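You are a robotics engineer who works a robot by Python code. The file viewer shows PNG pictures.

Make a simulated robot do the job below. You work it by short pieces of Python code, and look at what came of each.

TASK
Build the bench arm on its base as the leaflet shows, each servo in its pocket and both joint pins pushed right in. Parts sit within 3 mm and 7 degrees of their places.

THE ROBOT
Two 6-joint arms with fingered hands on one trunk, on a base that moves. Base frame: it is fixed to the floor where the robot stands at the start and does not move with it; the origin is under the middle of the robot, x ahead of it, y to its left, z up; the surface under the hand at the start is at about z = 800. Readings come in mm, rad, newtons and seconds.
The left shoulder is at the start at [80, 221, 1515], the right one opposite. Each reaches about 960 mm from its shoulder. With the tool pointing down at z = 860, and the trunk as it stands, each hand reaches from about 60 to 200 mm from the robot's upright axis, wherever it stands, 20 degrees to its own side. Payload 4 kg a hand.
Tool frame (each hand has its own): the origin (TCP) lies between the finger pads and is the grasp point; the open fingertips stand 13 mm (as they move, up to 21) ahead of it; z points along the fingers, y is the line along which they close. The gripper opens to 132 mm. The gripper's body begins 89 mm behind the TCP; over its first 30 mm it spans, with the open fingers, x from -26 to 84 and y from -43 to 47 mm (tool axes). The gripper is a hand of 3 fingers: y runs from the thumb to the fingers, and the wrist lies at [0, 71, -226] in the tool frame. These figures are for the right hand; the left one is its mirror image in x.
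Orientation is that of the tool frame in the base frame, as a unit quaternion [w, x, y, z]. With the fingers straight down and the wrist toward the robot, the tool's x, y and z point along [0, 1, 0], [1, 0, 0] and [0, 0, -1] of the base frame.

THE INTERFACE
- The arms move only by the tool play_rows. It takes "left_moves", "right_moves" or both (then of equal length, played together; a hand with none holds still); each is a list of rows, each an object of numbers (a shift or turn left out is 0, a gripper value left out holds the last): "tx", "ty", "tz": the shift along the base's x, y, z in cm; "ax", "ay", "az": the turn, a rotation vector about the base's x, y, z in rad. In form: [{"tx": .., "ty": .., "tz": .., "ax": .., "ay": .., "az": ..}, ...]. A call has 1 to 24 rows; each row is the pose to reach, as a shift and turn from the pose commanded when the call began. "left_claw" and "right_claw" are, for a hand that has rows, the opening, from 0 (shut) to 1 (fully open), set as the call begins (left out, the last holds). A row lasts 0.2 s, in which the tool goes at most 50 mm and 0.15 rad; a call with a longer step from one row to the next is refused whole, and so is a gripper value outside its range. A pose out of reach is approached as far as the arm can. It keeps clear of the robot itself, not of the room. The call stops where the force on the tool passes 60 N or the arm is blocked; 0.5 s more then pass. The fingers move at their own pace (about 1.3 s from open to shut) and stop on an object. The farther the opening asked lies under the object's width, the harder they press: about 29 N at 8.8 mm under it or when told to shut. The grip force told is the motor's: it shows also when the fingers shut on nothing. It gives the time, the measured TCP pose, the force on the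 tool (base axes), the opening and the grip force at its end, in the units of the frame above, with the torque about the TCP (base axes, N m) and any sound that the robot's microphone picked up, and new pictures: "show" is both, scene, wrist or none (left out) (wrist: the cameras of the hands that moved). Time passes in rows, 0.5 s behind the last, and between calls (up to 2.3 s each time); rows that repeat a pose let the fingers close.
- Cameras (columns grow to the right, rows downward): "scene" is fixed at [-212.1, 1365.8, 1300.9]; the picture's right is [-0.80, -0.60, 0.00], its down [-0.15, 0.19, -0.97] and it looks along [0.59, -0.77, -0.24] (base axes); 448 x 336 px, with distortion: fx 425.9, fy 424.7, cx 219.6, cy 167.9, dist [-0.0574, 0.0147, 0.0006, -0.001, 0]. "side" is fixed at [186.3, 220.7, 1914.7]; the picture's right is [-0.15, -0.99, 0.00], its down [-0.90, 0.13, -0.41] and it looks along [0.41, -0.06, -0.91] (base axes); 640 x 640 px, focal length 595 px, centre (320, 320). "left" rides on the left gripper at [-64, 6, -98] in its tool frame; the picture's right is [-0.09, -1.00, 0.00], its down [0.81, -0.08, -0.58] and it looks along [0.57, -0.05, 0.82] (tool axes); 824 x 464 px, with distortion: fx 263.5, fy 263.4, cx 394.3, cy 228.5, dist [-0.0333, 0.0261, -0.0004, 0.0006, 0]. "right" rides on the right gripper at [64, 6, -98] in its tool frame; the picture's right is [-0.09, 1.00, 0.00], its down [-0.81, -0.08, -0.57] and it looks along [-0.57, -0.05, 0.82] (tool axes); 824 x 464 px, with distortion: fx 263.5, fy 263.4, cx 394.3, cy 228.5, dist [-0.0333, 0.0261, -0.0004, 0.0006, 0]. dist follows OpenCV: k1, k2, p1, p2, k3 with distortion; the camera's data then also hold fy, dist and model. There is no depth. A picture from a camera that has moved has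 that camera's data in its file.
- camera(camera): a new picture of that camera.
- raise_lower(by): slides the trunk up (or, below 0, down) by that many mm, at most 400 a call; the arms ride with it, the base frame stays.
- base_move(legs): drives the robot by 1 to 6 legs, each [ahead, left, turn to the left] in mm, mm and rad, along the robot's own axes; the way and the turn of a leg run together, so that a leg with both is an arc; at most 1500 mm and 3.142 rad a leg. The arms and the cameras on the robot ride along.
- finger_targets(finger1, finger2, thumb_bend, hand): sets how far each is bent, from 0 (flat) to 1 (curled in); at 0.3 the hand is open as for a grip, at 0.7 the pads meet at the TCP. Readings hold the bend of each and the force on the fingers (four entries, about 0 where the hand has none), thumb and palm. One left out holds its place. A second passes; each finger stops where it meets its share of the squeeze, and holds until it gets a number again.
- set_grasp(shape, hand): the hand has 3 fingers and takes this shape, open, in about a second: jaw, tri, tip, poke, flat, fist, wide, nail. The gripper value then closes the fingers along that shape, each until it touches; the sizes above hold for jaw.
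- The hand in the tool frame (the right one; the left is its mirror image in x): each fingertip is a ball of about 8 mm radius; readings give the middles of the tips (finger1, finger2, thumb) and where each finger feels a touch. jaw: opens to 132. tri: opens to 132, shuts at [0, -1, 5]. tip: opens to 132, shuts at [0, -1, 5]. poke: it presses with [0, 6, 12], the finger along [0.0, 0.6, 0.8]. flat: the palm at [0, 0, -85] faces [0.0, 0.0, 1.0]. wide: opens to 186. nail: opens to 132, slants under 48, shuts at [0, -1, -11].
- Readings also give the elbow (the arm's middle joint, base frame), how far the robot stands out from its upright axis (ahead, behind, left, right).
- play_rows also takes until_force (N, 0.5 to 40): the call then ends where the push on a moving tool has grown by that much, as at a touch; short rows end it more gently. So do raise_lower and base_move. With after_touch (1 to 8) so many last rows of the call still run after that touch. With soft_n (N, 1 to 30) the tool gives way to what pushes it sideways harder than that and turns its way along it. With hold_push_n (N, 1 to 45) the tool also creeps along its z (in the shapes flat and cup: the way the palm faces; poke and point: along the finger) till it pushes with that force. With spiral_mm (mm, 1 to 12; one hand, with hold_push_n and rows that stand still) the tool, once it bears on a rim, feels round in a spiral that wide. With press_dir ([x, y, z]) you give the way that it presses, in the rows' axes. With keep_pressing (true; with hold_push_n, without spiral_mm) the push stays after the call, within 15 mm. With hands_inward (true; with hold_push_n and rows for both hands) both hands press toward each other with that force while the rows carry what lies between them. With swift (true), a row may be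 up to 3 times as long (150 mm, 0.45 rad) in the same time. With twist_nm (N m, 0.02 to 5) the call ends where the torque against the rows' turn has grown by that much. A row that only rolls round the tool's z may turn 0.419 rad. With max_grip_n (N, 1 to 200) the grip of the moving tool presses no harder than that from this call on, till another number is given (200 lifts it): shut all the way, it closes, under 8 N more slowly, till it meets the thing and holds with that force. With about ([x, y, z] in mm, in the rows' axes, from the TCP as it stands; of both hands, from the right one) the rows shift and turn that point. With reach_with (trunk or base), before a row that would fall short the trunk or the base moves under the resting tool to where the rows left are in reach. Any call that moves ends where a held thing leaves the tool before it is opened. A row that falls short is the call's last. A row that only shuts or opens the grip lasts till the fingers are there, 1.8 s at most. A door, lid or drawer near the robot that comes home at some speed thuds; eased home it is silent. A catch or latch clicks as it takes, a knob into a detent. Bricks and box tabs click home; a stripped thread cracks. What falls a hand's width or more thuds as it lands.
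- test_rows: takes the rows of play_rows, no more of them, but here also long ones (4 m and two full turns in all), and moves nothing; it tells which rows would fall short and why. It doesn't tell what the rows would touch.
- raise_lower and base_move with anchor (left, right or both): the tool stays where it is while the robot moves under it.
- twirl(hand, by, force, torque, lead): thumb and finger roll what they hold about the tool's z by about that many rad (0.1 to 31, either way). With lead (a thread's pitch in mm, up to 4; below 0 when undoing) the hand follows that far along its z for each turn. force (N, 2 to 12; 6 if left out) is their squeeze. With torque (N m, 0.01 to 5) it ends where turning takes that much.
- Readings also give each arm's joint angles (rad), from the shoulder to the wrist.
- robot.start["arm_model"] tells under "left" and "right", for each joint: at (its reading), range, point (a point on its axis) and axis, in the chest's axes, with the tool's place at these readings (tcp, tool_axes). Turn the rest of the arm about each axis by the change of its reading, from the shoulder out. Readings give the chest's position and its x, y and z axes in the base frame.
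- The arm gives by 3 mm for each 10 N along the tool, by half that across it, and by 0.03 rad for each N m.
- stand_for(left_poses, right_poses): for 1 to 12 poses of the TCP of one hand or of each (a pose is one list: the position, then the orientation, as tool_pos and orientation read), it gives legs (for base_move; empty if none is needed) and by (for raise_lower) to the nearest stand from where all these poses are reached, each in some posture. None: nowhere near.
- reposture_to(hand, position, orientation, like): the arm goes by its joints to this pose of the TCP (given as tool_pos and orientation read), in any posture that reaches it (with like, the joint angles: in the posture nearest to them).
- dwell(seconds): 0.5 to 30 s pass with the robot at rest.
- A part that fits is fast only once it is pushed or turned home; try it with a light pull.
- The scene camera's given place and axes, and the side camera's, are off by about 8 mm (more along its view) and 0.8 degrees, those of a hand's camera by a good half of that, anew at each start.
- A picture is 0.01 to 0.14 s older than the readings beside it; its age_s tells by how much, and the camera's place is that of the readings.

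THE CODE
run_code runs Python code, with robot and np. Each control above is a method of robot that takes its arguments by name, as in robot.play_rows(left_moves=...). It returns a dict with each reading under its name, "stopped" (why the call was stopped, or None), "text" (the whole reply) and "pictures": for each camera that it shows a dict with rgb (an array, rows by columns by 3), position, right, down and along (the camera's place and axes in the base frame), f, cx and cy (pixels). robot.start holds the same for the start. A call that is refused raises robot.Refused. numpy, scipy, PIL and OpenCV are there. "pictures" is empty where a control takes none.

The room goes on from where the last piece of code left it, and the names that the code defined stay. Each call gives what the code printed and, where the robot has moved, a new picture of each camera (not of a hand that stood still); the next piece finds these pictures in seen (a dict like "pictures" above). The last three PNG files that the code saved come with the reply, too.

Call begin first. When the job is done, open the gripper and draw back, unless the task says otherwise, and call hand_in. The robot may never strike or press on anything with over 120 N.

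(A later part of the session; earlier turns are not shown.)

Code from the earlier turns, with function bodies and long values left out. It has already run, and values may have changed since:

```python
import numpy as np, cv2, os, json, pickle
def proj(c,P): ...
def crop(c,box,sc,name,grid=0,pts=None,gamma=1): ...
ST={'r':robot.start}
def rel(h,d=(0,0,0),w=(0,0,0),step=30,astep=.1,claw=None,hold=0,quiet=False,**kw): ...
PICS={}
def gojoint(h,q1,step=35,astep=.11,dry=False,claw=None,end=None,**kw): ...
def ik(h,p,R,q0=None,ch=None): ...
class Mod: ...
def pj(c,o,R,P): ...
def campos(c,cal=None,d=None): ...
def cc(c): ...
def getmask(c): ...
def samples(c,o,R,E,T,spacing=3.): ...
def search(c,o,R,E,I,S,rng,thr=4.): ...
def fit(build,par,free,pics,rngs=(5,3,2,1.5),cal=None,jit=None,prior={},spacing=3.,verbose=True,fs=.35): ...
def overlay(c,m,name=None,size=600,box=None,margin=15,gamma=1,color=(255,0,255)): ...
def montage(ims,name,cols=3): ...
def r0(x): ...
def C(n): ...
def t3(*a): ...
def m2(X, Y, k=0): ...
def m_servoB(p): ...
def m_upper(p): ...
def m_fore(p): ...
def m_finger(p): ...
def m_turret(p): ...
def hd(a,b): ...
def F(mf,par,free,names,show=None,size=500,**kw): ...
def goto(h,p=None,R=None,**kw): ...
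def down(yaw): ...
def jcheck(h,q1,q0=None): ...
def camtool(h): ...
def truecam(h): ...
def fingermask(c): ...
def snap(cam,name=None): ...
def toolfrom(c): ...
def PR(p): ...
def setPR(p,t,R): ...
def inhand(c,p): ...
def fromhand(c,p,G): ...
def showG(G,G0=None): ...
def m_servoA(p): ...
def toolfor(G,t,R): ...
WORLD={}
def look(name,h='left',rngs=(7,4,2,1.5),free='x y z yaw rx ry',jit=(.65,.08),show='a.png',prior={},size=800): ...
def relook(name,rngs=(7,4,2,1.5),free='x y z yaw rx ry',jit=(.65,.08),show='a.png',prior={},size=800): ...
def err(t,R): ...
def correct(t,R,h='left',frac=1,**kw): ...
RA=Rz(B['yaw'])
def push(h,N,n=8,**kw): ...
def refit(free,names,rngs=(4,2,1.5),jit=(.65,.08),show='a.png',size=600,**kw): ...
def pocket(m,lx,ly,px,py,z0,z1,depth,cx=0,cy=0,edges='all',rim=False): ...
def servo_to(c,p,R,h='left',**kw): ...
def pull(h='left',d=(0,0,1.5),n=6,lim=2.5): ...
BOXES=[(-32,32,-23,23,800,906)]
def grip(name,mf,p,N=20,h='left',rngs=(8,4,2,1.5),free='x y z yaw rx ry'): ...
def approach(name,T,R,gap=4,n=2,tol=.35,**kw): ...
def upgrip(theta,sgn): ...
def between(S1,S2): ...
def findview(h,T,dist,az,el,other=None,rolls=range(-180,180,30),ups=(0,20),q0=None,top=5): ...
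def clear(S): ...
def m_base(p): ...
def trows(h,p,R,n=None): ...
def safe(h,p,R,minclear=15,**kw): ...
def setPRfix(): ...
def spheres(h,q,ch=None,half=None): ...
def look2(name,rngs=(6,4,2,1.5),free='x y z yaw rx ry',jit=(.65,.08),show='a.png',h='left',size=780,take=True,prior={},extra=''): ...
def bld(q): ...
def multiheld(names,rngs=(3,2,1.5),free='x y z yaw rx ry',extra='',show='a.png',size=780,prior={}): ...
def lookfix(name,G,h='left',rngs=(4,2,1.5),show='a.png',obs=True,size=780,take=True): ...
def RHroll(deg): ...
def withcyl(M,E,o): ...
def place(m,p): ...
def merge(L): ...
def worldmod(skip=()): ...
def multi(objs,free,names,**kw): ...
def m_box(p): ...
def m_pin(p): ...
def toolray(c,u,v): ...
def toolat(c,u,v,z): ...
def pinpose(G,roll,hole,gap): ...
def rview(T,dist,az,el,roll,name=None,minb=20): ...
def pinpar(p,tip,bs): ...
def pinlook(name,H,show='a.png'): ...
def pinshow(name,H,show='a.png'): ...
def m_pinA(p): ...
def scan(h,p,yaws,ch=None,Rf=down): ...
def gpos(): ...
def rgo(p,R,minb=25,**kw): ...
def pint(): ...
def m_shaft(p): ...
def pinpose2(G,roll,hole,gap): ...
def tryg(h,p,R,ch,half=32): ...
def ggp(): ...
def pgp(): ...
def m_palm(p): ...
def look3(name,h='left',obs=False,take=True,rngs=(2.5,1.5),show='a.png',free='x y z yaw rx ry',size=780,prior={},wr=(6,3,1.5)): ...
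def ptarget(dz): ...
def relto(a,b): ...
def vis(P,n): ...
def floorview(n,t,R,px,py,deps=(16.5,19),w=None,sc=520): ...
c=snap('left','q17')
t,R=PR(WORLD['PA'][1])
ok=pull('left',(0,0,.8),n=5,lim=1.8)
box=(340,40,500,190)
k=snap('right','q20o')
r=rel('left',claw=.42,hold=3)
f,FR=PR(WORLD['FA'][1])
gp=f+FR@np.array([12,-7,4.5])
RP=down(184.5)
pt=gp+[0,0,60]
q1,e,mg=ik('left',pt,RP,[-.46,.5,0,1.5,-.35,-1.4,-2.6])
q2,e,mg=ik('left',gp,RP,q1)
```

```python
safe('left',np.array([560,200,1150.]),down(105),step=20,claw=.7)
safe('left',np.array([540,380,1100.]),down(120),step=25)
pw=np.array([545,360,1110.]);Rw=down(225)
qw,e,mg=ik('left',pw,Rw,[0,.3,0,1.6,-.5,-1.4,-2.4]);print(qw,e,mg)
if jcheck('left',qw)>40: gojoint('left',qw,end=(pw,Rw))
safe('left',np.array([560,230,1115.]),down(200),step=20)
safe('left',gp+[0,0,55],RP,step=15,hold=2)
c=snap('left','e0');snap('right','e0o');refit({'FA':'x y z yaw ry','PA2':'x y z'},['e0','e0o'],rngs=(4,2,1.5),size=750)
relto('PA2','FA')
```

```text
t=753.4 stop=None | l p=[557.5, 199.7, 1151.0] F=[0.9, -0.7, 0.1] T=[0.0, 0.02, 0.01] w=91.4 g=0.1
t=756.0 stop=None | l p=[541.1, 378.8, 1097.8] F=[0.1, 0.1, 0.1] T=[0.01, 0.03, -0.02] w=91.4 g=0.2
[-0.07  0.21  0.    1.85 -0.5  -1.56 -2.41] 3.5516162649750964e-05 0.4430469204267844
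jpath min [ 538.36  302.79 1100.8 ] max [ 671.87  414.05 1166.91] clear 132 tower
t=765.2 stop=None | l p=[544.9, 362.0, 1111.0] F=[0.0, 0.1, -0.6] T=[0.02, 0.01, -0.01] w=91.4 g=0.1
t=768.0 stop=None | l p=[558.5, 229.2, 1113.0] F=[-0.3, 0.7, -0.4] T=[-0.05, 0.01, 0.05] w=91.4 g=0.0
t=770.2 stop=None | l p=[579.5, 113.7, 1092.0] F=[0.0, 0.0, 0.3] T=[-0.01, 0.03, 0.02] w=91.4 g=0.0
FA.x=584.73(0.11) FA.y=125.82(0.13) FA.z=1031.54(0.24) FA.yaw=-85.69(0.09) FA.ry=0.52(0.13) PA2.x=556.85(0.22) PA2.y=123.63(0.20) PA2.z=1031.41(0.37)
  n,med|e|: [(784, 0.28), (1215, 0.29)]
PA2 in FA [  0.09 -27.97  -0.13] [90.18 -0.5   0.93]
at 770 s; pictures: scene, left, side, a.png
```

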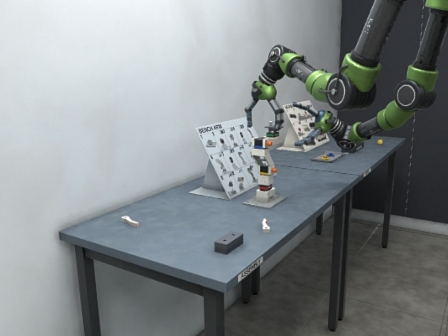

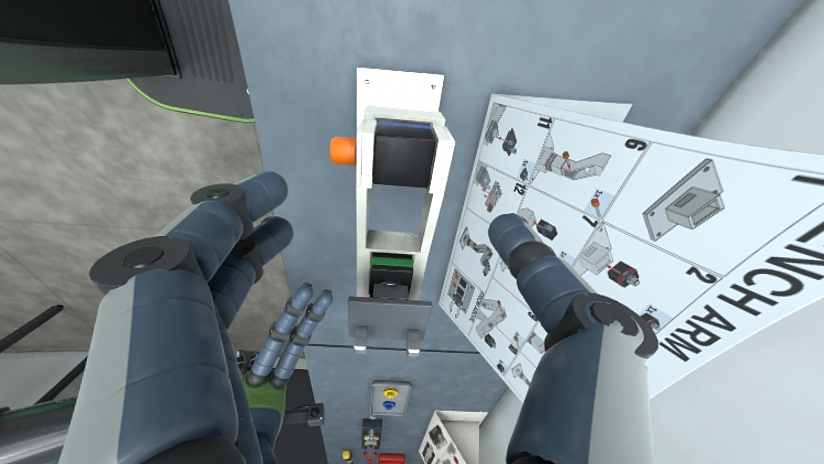

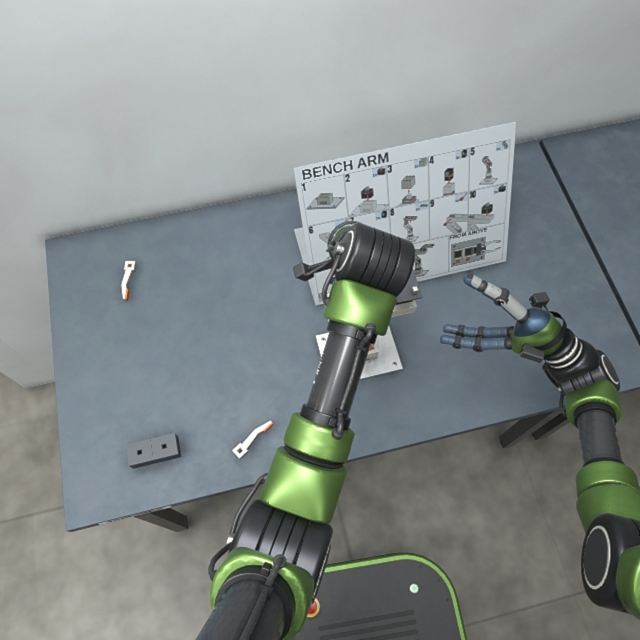

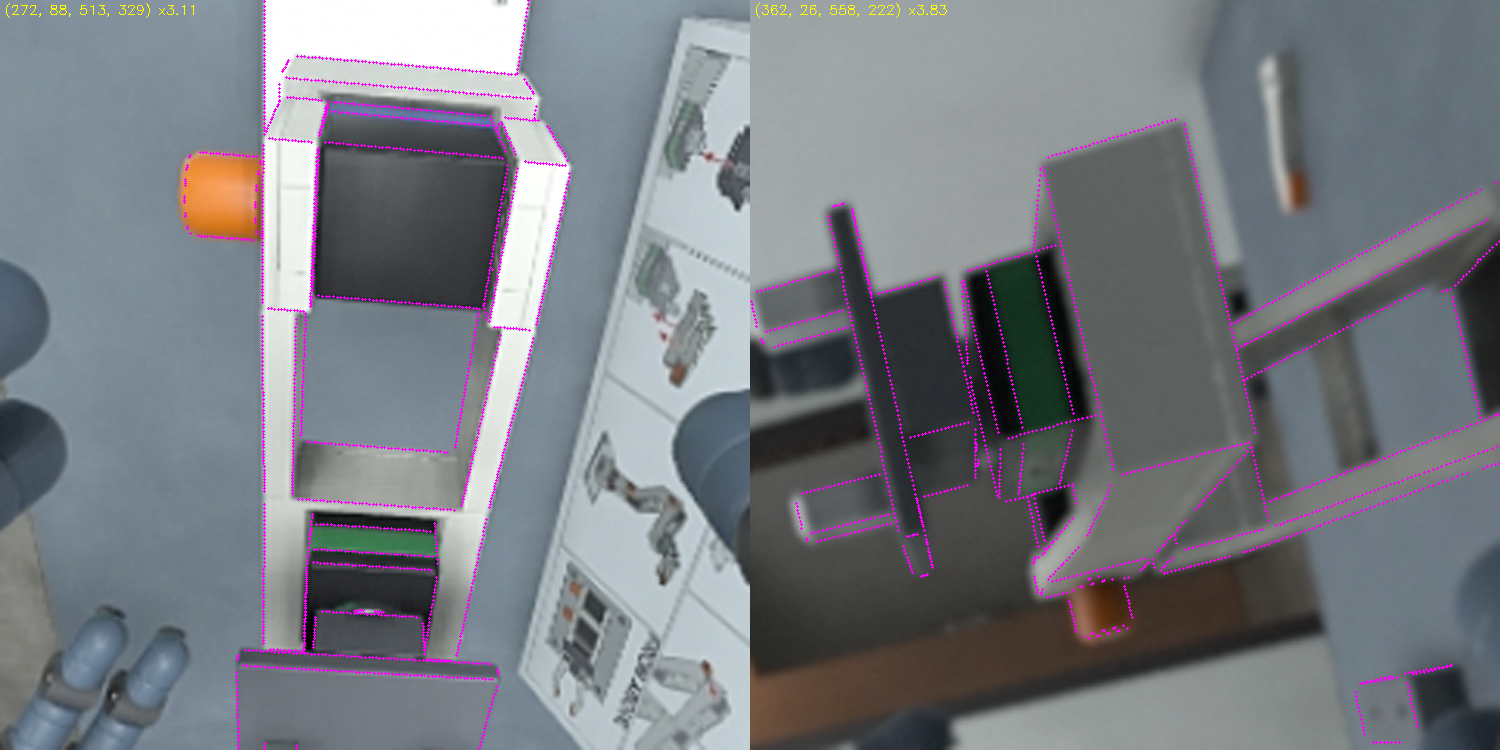

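```python
f,FR=PR(WORLD['FA'][1]);gp=f+FR@np.array([12,-7.5,4.5])
servo_to(PICS['e0'],gp,RP,step=3,until_force=3,hold=1)
r=rel('left',claw=.56,hold=3);print(r['left_fingertips'],r['left_finger forces'])
snap('left','e1')
for N_ in(8,16,26):
    r=rel('left',claw=0,hold=6,max_grip_n=N_);print(r['left_fingertips'],r['left_finger forces'],r['left_mean force'],r.get('heard'))
    if np.linalg.norm(r['left_mean force'])>5: break
snap('left','e2')
montage([crop(PICS['e1'],(270,110,520,290),3.2,None),crop(PICS['e2'],(270,110,520,290),3.2,None)],'a.png')
```

```text
t=774.7 stop=None | l p=[578.6, 114.3, 1036.1] F=[0.2, -0.3, -0.3] T=[0.0, 0.01, 0.01] w=91.4 g=0.0
t=776.3 stop=None | l p=[578.8, 114.1, 1036.2] F=[0.0, -0.1, 0.5] T=[0.0, -0.03, 0.0] w=73.2 g=0.1
[[-12.0, 45.0, 5.0], [12.1, 44.6, 4.9], [-0.5, -45.9, 4.1]] [0.1, 0.0, 0.0, 0.0, 0.1, 0.0]
t=779.5 stop=None | l p=[578.8, 114.0, 1035.9] F=[0.4, -0.6, -0.7] T=[0.01, 0.01, 0.0] w=55.8 g=7.6
[[-11.9, 41.2, 5.2], [12.1, 25.6, 5.0], [0.0, -38.9, 3.9]] [4.0, 3.7, 0.0, 0.0, 7.6, 0.0] [0.06, 0.02, -0.07] None
t=781.0 stop=None | l p=[578.8, 114.0, 1035.8] F=[0.5, 0.1, 0.0] T=[-0.04, 0.06, 0.01] w=55.2 g=16.1
[[-11.9, 41.2, 5.2], [12.1, 25.6, 5.0], [-0.1, -38.3, 3.6]] [7.5, 7.8, 0.0, 0.1, 15.3, 0.0] [-0.05, -0.2, 0.14] None
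t=782.5 stop=None | l p=[578.8, 113.9, 1035.7] F=[0.4, -0.6, 0.1] T=[-0.04, 0.04, 0.01] w=54.4 g=26.0
[[-11.9, 41.2, 5.2], [12.1, 25.6, 5.0], [0.2, -37.8, 2.9]] [12.8, 13.0, 0.1, 0.1, 25.8, 0.0] [-0.02, -0.26, -0.08] None
at 783 s; pictures: scene, left, side, a.png
```

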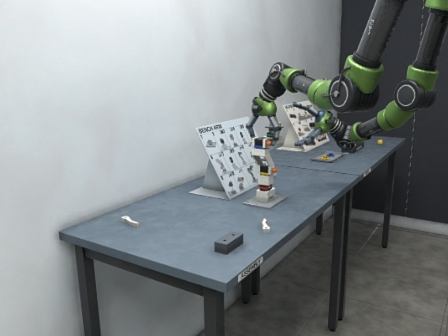

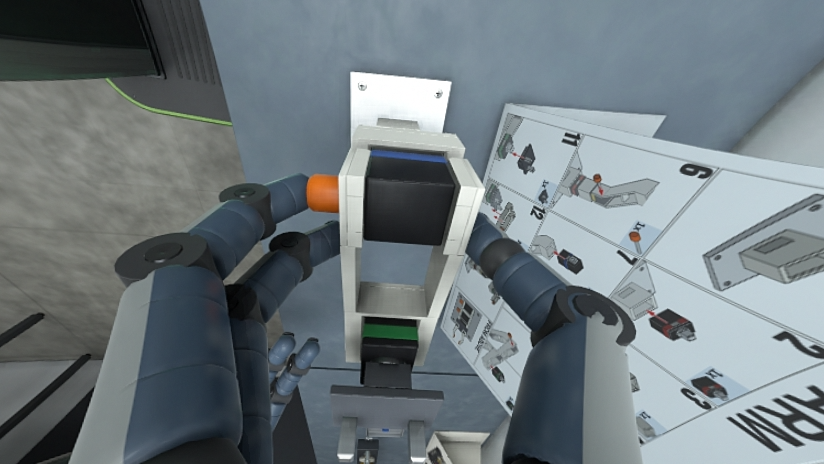

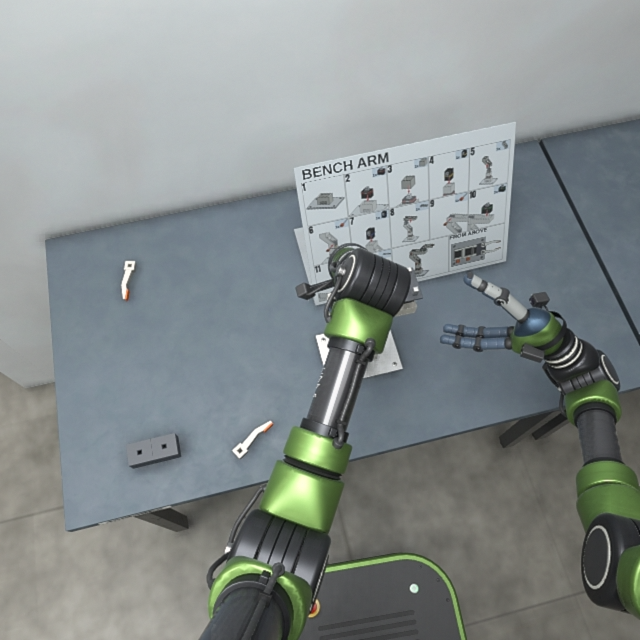

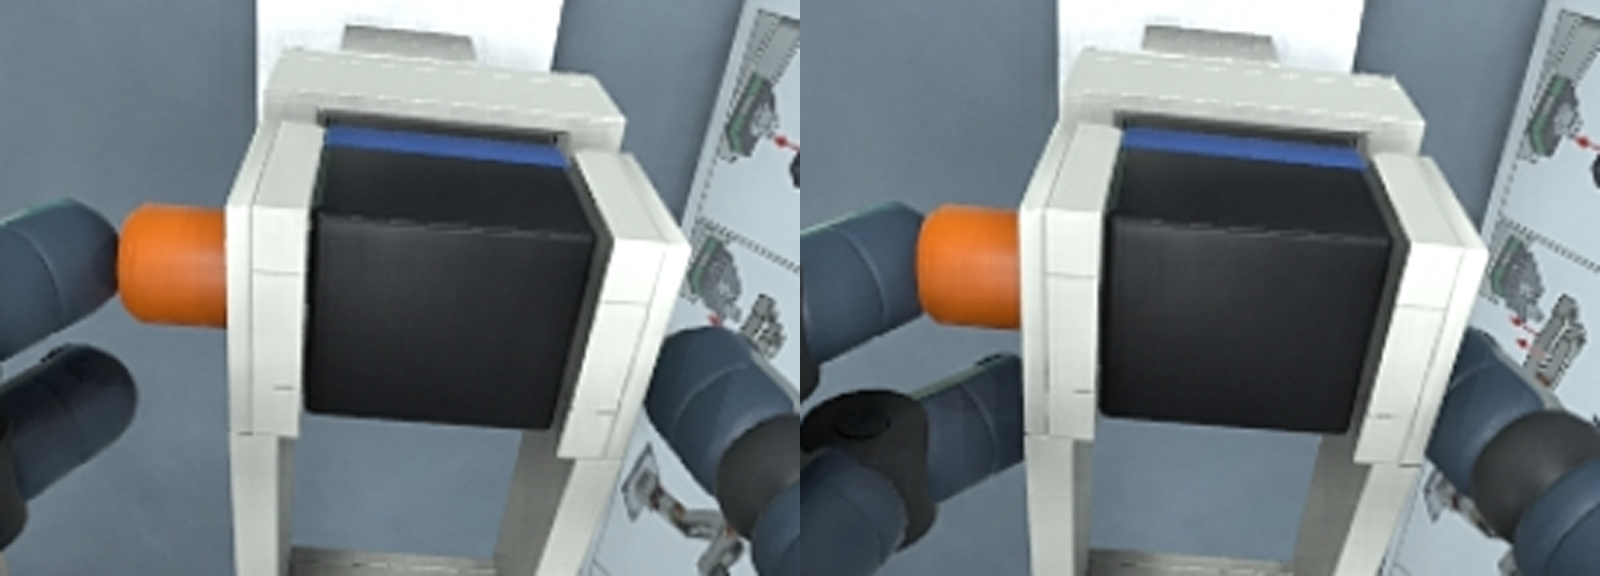

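```python
r=rel('left',claw=.7,hold=4);print(r['left_fingertips'],r.get('heard'))
snap('left','e3')
rel('left',[0,0,70],step=6,hold=1,until_force=4)
snap('left','e4');snap('right','e4o')
refit({'PA':'x y z yaw rx ry','GR':'x y z','FA':'x y z yaw ry','PA2':'x y z'},['e3','e4','e4o'],rngs=(3,2,1.5),size=520)
relto('PA','GR');relto('GR','FA');relto('PA2','FA')
```

```text
t=784.7 stop=None | l p=[578.8, 114.1, 1036.1] F=[0.2, -1.1, 0.3] T=[0.01, 0.02, -0.02] w=91.9 g=0.1
[[-12.0, 54.9, 5.3], [11.9, 53.7, 4.9], [-0.6, -55.6, 4.6]] None
t=788.0 stop=None | l p=[577.5, 114.3, 1106.2] F=[0.0, -0.2, -0.4] T=[-0.01, 0.03, -0.02] w=91.9 g=0.0
PA.x=593.11(0.13) PA.y=21.76(0.28) PA.z=1058.39(0.14) PA.yaw=-84.37(0.26) PA.rx=0.60(0.18) PA.ry=0.75(0.22) GR.x=591.75(0.11) GR.y=31.43(0.20) GR.z=1020.09(0.17) FA.x=584.83(0.06) FA.y=125.83(0.08) FA.z=1030.79(0.15) FA.yaw=-85.69(0.06) FA.ry=0.27(0.08) PA2.x=558.08(0.14) PA2.y=124.08(0.18) PA2.z=1031.44(0.32)
  n,med|e|: [(1060, 0.29), (748, 0.23), (1251, 0.28)]
PA in GR [ 9.36  0.55 38.39] [0.59 0.15 0.86]
GR in FA [ 94.7   -0.21 -10.26] [0.   0.33 0.45]
PA2 in FA [ -0.27 -26.81   0.65] [90.18 -0.3   0.73]
at 788 s; pictures: scene, left, side, a.png
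```

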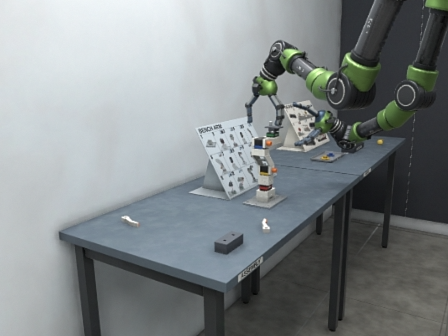

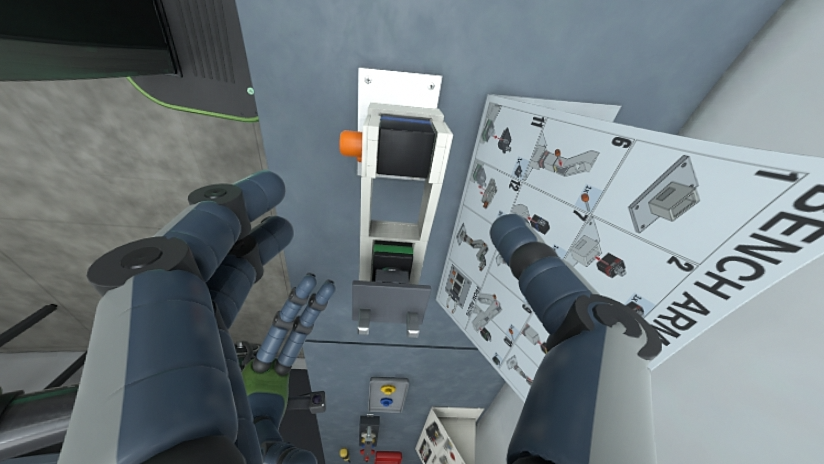

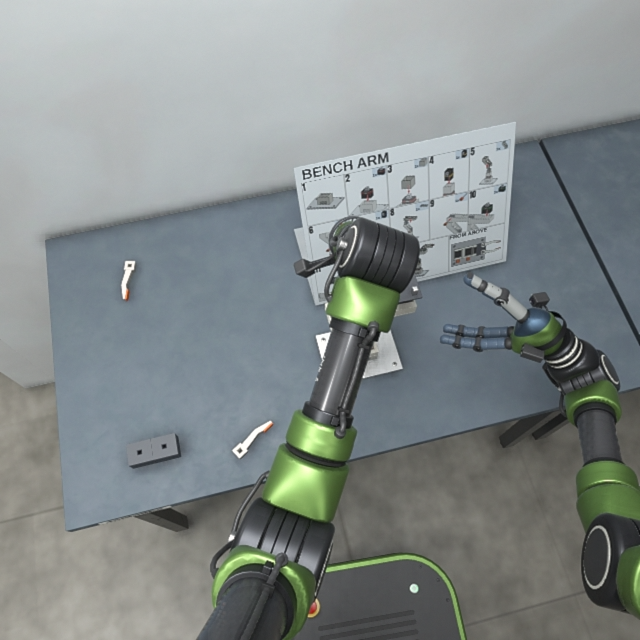

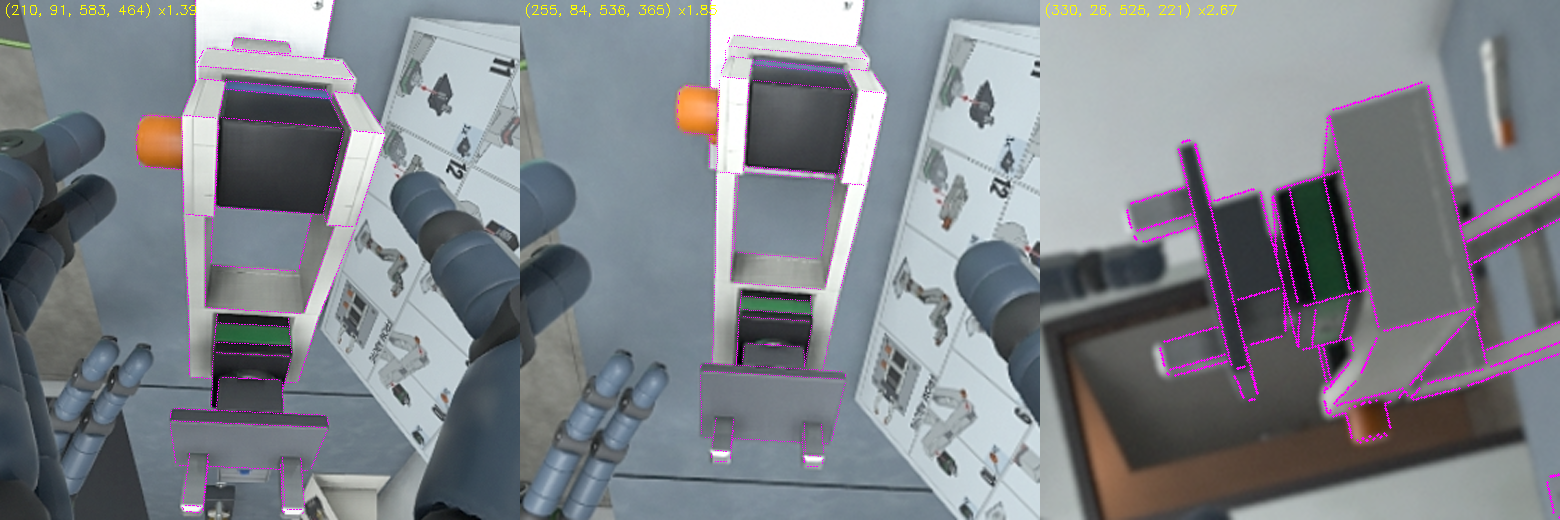

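```python
def best(P,k=6,elmin=25):
    L=[]
    for n in PICS:
        if PICS[n]['cam']=='left':
            ok,D,el=vis(P,n)
            if ok and el>elmin:
                uv=proj(C(n),[P])[0].round().astype(int)
                if getmask(PICS[n])[uv[1],uv[0]]==0: L.append((D,n,el))
    return sorted(L)[:k]
P2_=np.array([455,300,812.]);P1_=np.array([820,532,812.])
print(best(P2_,14));print(best(P1_,10))
ims=[]
for P,names in((P2_,[a[1] for a in best(P2_,6)]),):
    for n in names:
        c=C(n);uv=proj(c,[P])[0];D=np.linalg.norm(c['position']-P);w=int(263*130/D)//2*2
        ims.append(crop(c,(uv[0]-w/2,uv[1]-w/2,uv[0]+w/2,uv[1]+w/2),520/w,None,grid=20,gamma=1.3));cv2.putText(ims[-1],n,(200,60),0,.8,(255,255,0),1)
montage(ims,'a.png')
ims=[]
for n in [a[1] for a in best(P1_,6)]:
    c=C(n);uv=proj(c,[P1_])[0];D=np.linalg.norm(c['position']-P1_);w=int(263*130/D)//2*2
    ims.append(crop(c,(uv[0]-w/2,uv[1]-w/2,uv[0]+w/2,uv[1]+w/2),520/w,None,grid=20,gamma=1.3));cv2.putText(ims[-1],n,(200,60),0,.8,(255,255,0),1)
montage(ims,'b.png')
```

```text
[(187, 'y1', 42), (208, 's2', 88), (218, 'y0', 51), (237, 's4', 69), (237, 's5', 69), (237, 's6', 69), (240, 's3', 68), (266, 'g1', 29), (276, 'g4', 32), (287, 'g0', 35), (303, 'n2', 44), (338, 'n9', 26), (362, 'n7', 28), (363, 'n8', 28)]
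[(201, 's13', 54), (206, 's12', 86), (259, 'q4', 32), (269, 'q0', 35), (275, 's16', 53), (294, 'r3', 37), (296, 'r4', 29), (303, 'r6', 31), (309, 'r2', 43), (312, 'r1', 38)]
at 788 s; pictures: a.png, b.png
```

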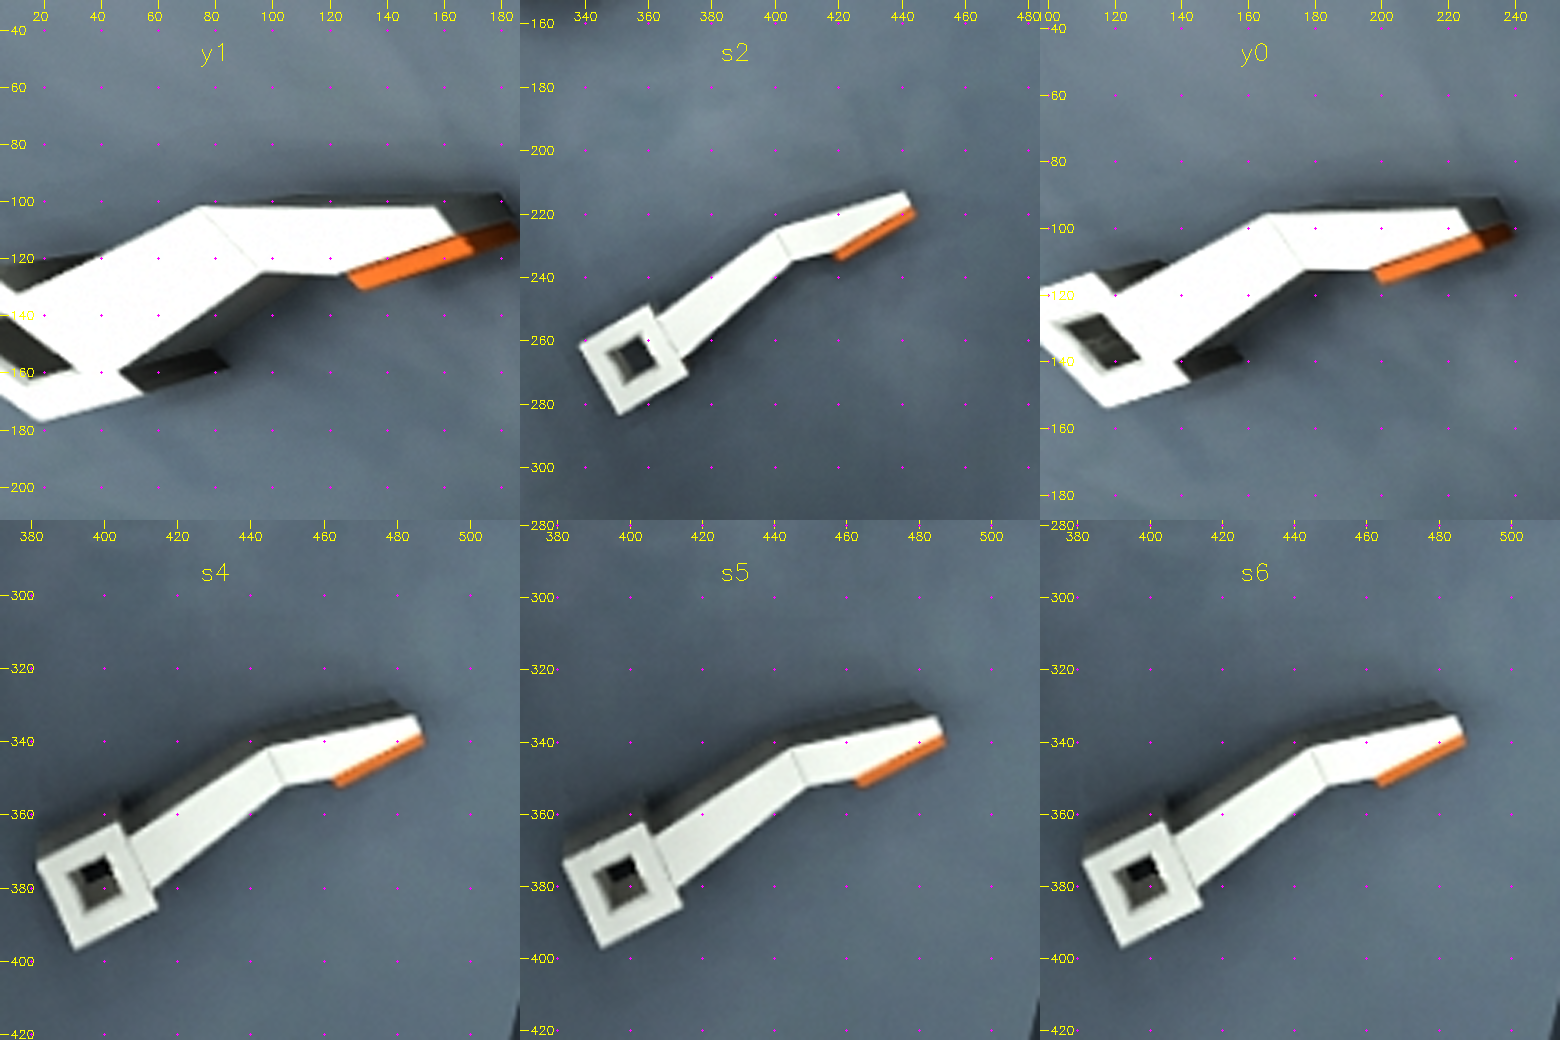

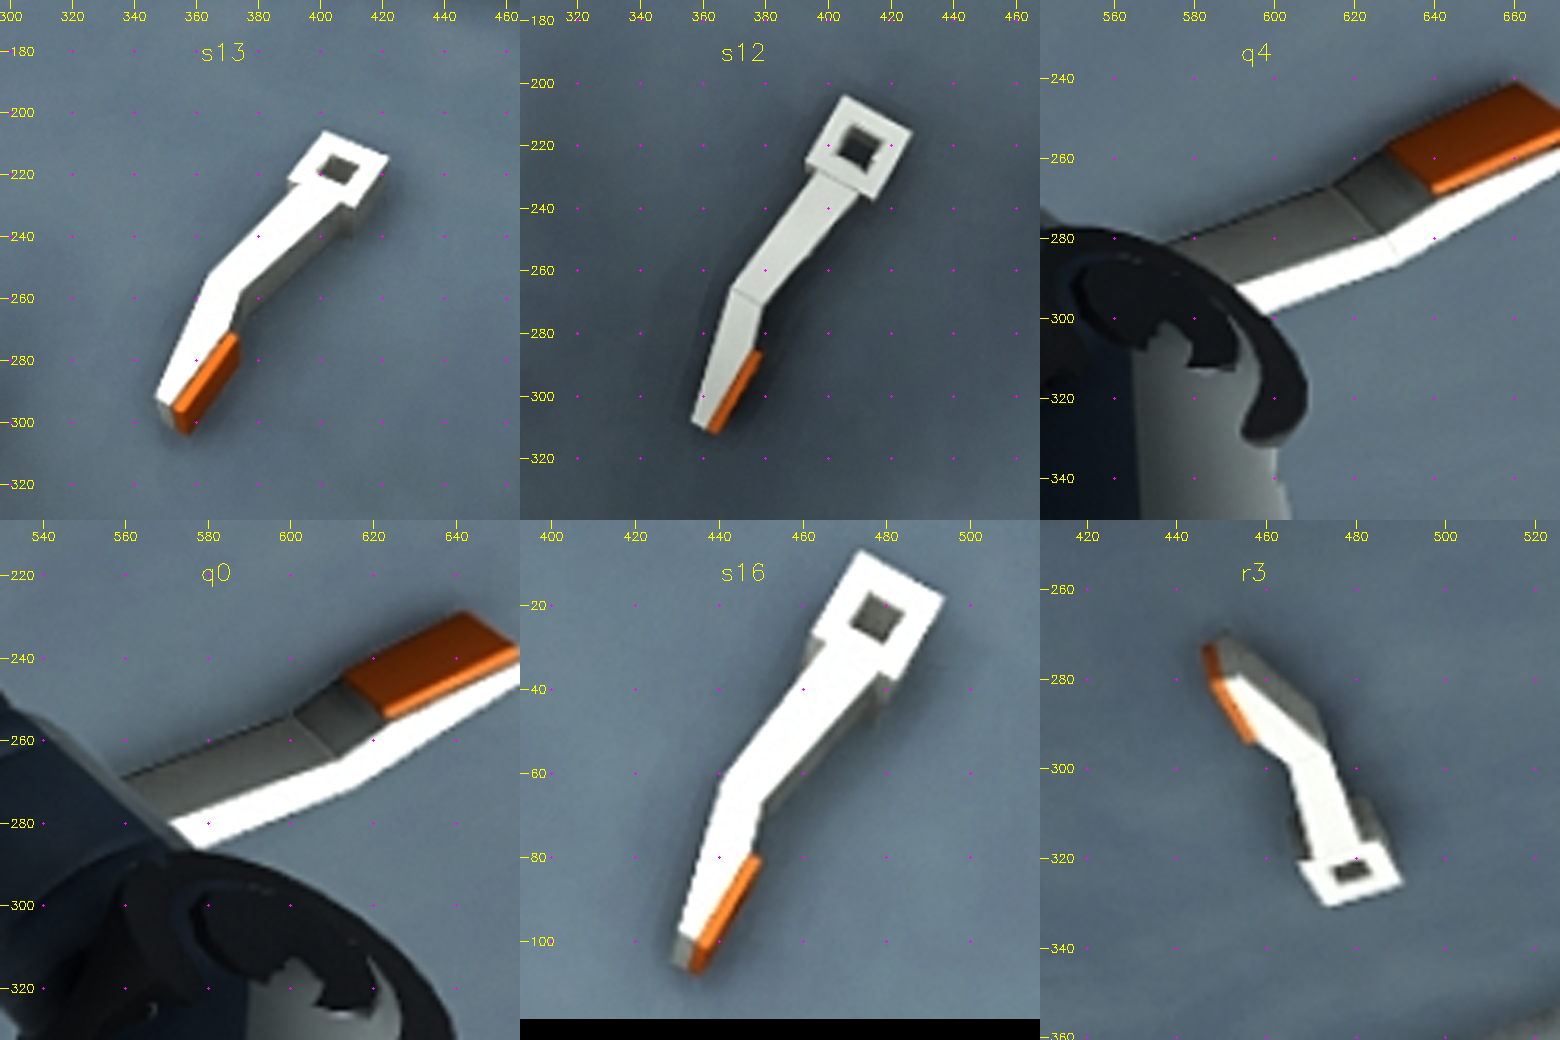

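```python
import inspect, glob
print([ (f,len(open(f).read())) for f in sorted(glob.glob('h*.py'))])
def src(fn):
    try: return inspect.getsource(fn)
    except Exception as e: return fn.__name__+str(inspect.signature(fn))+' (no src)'
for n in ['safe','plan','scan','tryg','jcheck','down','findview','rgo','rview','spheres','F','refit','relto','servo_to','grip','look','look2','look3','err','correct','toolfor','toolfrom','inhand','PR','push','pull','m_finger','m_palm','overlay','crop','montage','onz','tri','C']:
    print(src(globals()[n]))
```

```text
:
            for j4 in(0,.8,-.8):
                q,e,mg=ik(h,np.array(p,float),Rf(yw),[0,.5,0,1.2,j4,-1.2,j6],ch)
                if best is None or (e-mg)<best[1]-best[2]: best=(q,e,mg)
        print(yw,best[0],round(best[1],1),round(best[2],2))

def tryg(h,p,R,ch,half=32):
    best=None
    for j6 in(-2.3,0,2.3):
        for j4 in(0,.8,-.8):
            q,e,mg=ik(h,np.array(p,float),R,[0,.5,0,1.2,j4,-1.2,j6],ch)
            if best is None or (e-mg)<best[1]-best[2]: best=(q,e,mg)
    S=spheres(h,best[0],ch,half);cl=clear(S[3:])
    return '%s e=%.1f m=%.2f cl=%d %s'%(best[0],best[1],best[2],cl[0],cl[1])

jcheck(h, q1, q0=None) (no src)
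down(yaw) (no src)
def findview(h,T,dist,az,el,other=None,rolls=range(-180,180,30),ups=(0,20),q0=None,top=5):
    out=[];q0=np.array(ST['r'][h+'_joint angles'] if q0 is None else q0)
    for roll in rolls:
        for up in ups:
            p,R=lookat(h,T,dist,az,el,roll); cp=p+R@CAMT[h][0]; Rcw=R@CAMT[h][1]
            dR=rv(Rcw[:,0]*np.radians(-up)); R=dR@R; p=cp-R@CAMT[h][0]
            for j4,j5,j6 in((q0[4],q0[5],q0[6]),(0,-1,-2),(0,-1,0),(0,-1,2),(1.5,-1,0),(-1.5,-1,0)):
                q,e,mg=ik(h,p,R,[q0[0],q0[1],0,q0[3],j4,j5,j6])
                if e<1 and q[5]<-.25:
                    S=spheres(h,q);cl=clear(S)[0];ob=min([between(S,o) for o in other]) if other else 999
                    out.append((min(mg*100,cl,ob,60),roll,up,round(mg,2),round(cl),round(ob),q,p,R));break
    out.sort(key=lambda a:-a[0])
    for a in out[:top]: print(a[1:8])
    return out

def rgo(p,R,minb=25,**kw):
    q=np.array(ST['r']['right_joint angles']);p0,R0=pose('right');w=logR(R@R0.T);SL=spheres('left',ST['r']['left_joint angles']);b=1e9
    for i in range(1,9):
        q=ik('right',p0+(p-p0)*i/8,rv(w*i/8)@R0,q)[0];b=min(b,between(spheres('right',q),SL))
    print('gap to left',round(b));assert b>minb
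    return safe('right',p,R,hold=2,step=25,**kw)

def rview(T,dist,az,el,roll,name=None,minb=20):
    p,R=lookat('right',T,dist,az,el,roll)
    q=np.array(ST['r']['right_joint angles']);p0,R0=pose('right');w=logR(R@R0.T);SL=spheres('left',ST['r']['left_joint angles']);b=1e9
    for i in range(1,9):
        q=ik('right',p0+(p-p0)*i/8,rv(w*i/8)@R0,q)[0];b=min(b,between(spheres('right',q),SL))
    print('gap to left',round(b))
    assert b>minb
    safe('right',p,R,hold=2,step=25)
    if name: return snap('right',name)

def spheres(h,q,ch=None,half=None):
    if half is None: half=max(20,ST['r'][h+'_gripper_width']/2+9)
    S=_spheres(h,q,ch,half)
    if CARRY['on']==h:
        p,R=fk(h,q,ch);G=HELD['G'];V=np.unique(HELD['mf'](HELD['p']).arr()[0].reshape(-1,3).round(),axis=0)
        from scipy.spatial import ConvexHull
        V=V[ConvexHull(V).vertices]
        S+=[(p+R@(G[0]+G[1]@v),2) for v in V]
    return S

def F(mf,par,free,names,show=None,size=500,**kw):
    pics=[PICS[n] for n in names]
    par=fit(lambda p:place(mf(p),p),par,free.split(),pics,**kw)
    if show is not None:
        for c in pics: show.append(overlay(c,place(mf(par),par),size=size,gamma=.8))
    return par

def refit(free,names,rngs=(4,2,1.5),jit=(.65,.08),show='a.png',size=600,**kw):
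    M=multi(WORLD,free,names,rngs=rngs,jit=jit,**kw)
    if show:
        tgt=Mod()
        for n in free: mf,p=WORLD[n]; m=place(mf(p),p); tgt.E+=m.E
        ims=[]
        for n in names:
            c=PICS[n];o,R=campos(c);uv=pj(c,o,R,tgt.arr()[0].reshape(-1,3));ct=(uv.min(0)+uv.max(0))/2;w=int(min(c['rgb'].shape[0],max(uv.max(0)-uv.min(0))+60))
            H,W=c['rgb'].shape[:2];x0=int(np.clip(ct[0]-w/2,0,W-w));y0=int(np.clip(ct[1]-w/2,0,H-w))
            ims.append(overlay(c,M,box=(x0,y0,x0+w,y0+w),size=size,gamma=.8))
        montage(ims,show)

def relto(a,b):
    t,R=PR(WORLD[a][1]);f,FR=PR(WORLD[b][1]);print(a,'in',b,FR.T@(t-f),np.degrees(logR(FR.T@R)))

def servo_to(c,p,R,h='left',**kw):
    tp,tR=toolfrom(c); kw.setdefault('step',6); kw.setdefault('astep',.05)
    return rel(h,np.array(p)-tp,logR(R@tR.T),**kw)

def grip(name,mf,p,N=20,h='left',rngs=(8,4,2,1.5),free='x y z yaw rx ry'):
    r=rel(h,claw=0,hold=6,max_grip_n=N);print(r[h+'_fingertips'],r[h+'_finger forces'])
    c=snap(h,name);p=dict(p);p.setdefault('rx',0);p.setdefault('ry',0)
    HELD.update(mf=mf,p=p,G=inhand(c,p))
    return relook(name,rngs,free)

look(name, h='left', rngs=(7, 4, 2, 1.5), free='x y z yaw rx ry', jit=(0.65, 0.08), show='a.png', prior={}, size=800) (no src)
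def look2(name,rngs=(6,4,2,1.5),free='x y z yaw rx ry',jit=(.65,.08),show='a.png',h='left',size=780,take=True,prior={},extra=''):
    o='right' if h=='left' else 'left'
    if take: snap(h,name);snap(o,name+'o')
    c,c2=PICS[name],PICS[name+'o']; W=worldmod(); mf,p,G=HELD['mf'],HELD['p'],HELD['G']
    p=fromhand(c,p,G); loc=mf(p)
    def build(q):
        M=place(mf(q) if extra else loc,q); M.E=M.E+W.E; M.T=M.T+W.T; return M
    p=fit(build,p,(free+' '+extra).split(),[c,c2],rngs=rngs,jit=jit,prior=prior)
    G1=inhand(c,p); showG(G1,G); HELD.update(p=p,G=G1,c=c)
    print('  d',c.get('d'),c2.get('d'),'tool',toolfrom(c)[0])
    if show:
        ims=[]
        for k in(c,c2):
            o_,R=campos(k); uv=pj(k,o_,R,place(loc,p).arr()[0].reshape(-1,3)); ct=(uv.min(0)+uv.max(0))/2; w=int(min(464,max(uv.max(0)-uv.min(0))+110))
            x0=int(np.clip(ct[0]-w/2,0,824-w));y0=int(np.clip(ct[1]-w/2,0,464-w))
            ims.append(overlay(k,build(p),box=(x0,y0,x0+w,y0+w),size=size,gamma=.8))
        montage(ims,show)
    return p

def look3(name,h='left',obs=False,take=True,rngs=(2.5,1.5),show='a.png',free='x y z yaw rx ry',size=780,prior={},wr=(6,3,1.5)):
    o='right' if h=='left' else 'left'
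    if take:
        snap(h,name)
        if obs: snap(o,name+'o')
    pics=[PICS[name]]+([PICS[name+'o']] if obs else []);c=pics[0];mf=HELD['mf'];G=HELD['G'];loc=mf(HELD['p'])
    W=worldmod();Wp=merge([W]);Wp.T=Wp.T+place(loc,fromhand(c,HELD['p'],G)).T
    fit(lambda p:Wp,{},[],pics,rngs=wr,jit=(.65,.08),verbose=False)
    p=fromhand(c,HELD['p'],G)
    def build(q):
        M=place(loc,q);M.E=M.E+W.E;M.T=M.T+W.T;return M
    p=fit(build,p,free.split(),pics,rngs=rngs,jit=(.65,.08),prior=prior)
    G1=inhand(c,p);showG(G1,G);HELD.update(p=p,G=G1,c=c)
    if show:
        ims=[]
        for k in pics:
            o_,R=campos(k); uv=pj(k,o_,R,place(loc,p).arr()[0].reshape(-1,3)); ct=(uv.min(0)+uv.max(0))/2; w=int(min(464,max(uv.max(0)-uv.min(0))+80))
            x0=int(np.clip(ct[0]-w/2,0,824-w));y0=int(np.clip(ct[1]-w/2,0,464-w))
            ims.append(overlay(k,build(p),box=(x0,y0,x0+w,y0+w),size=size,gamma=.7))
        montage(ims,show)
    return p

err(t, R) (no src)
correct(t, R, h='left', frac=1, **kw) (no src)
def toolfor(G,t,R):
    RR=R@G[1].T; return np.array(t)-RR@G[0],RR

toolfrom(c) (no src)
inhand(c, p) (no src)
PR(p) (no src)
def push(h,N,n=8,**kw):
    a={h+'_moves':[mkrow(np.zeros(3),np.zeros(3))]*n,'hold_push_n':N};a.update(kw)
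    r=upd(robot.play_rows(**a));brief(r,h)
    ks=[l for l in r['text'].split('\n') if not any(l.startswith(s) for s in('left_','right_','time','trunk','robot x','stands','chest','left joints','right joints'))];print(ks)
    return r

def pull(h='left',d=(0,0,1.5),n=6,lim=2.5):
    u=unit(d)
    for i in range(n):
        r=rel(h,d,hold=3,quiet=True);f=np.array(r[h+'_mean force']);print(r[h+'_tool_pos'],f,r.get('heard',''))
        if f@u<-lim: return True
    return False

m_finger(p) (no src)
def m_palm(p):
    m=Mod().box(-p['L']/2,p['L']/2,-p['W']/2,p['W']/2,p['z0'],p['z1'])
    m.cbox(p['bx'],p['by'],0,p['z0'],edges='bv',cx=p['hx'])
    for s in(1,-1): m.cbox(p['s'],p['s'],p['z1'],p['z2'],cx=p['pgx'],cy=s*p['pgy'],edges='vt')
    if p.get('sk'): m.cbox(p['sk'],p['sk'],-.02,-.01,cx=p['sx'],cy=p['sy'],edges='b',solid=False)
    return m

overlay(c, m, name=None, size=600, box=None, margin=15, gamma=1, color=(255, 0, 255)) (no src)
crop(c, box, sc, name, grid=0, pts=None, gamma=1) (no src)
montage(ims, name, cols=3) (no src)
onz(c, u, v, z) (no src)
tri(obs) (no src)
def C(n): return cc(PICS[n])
at 788 s; pictures: none, as the robot has not moved
```

```python
import dis
for k,v in globals().copy().items():
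    if isinstance(v,dict) and 'xk' in v: print(k,v)
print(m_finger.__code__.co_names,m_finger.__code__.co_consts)
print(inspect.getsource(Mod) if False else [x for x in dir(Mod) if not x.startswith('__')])
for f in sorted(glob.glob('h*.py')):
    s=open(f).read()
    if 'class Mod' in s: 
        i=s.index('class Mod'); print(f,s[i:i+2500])
print({k:v[1] for k,v in WORLD.items() if k in('PA','GR')})
c=snap('scene','sc_a');c2=snap('side','sd_a')
montage([cv2.resize(c['rgb'],(853,640)),c2['rgb']],'a.png')
print(ST['r']['text'])
```

```text
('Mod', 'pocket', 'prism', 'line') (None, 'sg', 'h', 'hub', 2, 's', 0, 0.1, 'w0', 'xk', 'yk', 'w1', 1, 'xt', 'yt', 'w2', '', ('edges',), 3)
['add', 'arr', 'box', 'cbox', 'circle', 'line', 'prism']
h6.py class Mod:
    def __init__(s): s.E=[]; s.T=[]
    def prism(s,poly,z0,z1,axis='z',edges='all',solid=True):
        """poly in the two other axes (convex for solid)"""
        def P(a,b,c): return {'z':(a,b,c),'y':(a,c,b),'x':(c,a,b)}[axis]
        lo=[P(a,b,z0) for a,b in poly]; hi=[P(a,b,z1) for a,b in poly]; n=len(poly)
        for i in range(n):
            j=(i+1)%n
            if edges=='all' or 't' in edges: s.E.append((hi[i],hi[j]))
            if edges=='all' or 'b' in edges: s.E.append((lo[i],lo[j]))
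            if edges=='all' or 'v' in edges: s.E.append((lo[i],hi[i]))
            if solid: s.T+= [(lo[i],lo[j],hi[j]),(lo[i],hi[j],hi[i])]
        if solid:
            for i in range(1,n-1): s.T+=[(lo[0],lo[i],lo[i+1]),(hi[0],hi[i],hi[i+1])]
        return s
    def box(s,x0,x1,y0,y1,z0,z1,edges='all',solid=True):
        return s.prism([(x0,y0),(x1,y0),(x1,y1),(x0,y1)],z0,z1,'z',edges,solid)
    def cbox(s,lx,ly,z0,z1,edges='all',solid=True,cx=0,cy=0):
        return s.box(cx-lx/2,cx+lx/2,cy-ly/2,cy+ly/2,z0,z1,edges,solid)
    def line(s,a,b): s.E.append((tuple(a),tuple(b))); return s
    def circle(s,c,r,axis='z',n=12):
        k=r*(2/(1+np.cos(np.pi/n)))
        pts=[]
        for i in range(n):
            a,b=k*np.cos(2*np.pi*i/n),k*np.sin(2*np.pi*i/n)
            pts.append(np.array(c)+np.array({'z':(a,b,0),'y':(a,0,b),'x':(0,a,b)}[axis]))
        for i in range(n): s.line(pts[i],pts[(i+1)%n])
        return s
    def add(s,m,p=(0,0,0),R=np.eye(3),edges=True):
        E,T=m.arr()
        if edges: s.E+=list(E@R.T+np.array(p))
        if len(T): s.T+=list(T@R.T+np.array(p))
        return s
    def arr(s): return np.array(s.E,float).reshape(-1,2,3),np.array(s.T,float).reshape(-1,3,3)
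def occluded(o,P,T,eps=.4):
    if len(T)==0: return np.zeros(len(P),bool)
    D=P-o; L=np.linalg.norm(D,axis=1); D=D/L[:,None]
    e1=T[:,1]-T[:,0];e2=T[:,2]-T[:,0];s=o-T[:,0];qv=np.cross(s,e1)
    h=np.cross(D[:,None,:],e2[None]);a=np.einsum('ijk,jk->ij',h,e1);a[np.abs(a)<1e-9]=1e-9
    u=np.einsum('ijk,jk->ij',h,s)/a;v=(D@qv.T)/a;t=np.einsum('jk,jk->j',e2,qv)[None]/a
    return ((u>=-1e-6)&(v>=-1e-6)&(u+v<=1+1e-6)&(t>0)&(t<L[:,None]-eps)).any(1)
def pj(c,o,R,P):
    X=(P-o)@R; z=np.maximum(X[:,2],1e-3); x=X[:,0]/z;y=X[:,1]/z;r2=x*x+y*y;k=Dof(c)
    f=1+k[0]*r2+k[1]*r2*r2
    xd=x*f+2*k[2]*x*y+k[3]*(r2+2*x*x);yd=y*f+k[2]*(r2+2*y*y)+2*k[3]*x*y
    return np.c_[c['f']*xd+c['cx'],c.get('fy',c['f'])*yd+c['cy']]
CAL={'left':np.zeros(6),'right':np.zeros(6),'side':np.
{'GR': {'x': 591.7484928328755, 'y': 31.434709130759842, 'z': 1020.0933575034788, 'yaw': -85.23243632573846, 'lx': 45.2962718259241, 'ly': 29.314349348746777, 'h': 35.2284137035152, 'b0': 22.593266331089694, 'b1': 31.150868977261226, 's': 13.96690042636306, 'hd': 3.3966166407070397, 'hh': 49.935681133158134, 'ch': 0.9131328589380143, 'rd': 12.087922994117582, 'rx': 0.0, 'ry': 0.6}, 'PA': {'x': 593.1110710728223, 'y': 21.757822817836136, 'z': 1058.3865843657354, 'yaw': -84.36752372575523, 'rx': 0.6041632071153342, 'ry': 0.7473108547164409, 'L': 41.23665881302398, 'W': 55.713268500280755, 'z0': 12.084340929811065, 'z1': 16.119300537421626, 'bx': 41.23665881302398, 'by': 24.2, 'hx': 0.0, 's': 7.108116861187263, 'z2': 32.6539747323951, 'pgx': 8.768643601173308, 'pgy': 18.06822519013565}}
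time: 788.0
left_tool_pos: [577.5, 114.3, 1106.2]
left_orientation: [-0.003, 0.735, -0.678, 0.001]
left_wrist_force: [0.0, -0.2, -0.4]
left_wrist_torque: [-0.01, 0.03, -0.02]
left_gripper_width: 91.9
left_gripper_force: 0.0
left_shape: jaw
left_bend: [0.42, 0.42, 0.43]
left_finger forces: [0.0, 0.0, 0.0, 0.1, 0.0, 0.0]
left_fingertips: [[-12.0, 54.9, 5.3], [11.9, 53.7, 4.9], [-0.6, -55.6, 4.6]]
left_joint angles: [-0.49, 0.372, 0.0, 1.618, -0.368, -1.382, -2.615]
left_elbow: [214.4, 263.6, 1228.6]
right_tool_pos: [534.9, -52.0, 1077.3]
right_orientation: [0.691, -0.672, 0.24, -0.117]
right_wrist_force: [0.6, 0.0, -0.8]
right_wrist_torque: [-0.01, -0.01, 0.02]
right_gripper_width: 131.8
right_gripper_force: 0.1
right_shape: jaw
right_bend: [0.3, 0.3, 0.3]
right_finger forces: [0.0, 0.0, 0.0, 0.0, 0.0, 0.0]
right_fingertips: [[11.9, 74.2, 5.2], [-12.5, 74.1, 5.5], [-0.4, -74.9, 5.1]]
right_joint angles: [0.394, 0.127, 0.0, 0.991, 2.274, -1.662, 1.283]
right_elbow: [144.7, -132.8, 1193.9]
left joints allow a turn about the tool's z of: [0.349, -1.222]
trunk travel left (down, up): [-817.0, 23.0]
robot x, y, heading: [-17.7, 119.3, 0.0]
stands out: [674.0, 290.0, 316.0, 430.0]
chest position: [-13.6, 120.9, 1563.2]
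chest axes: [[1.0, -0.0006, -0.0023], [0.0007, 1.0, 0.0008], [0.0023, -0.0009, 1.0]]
at 788 s; pictures: a.png
```

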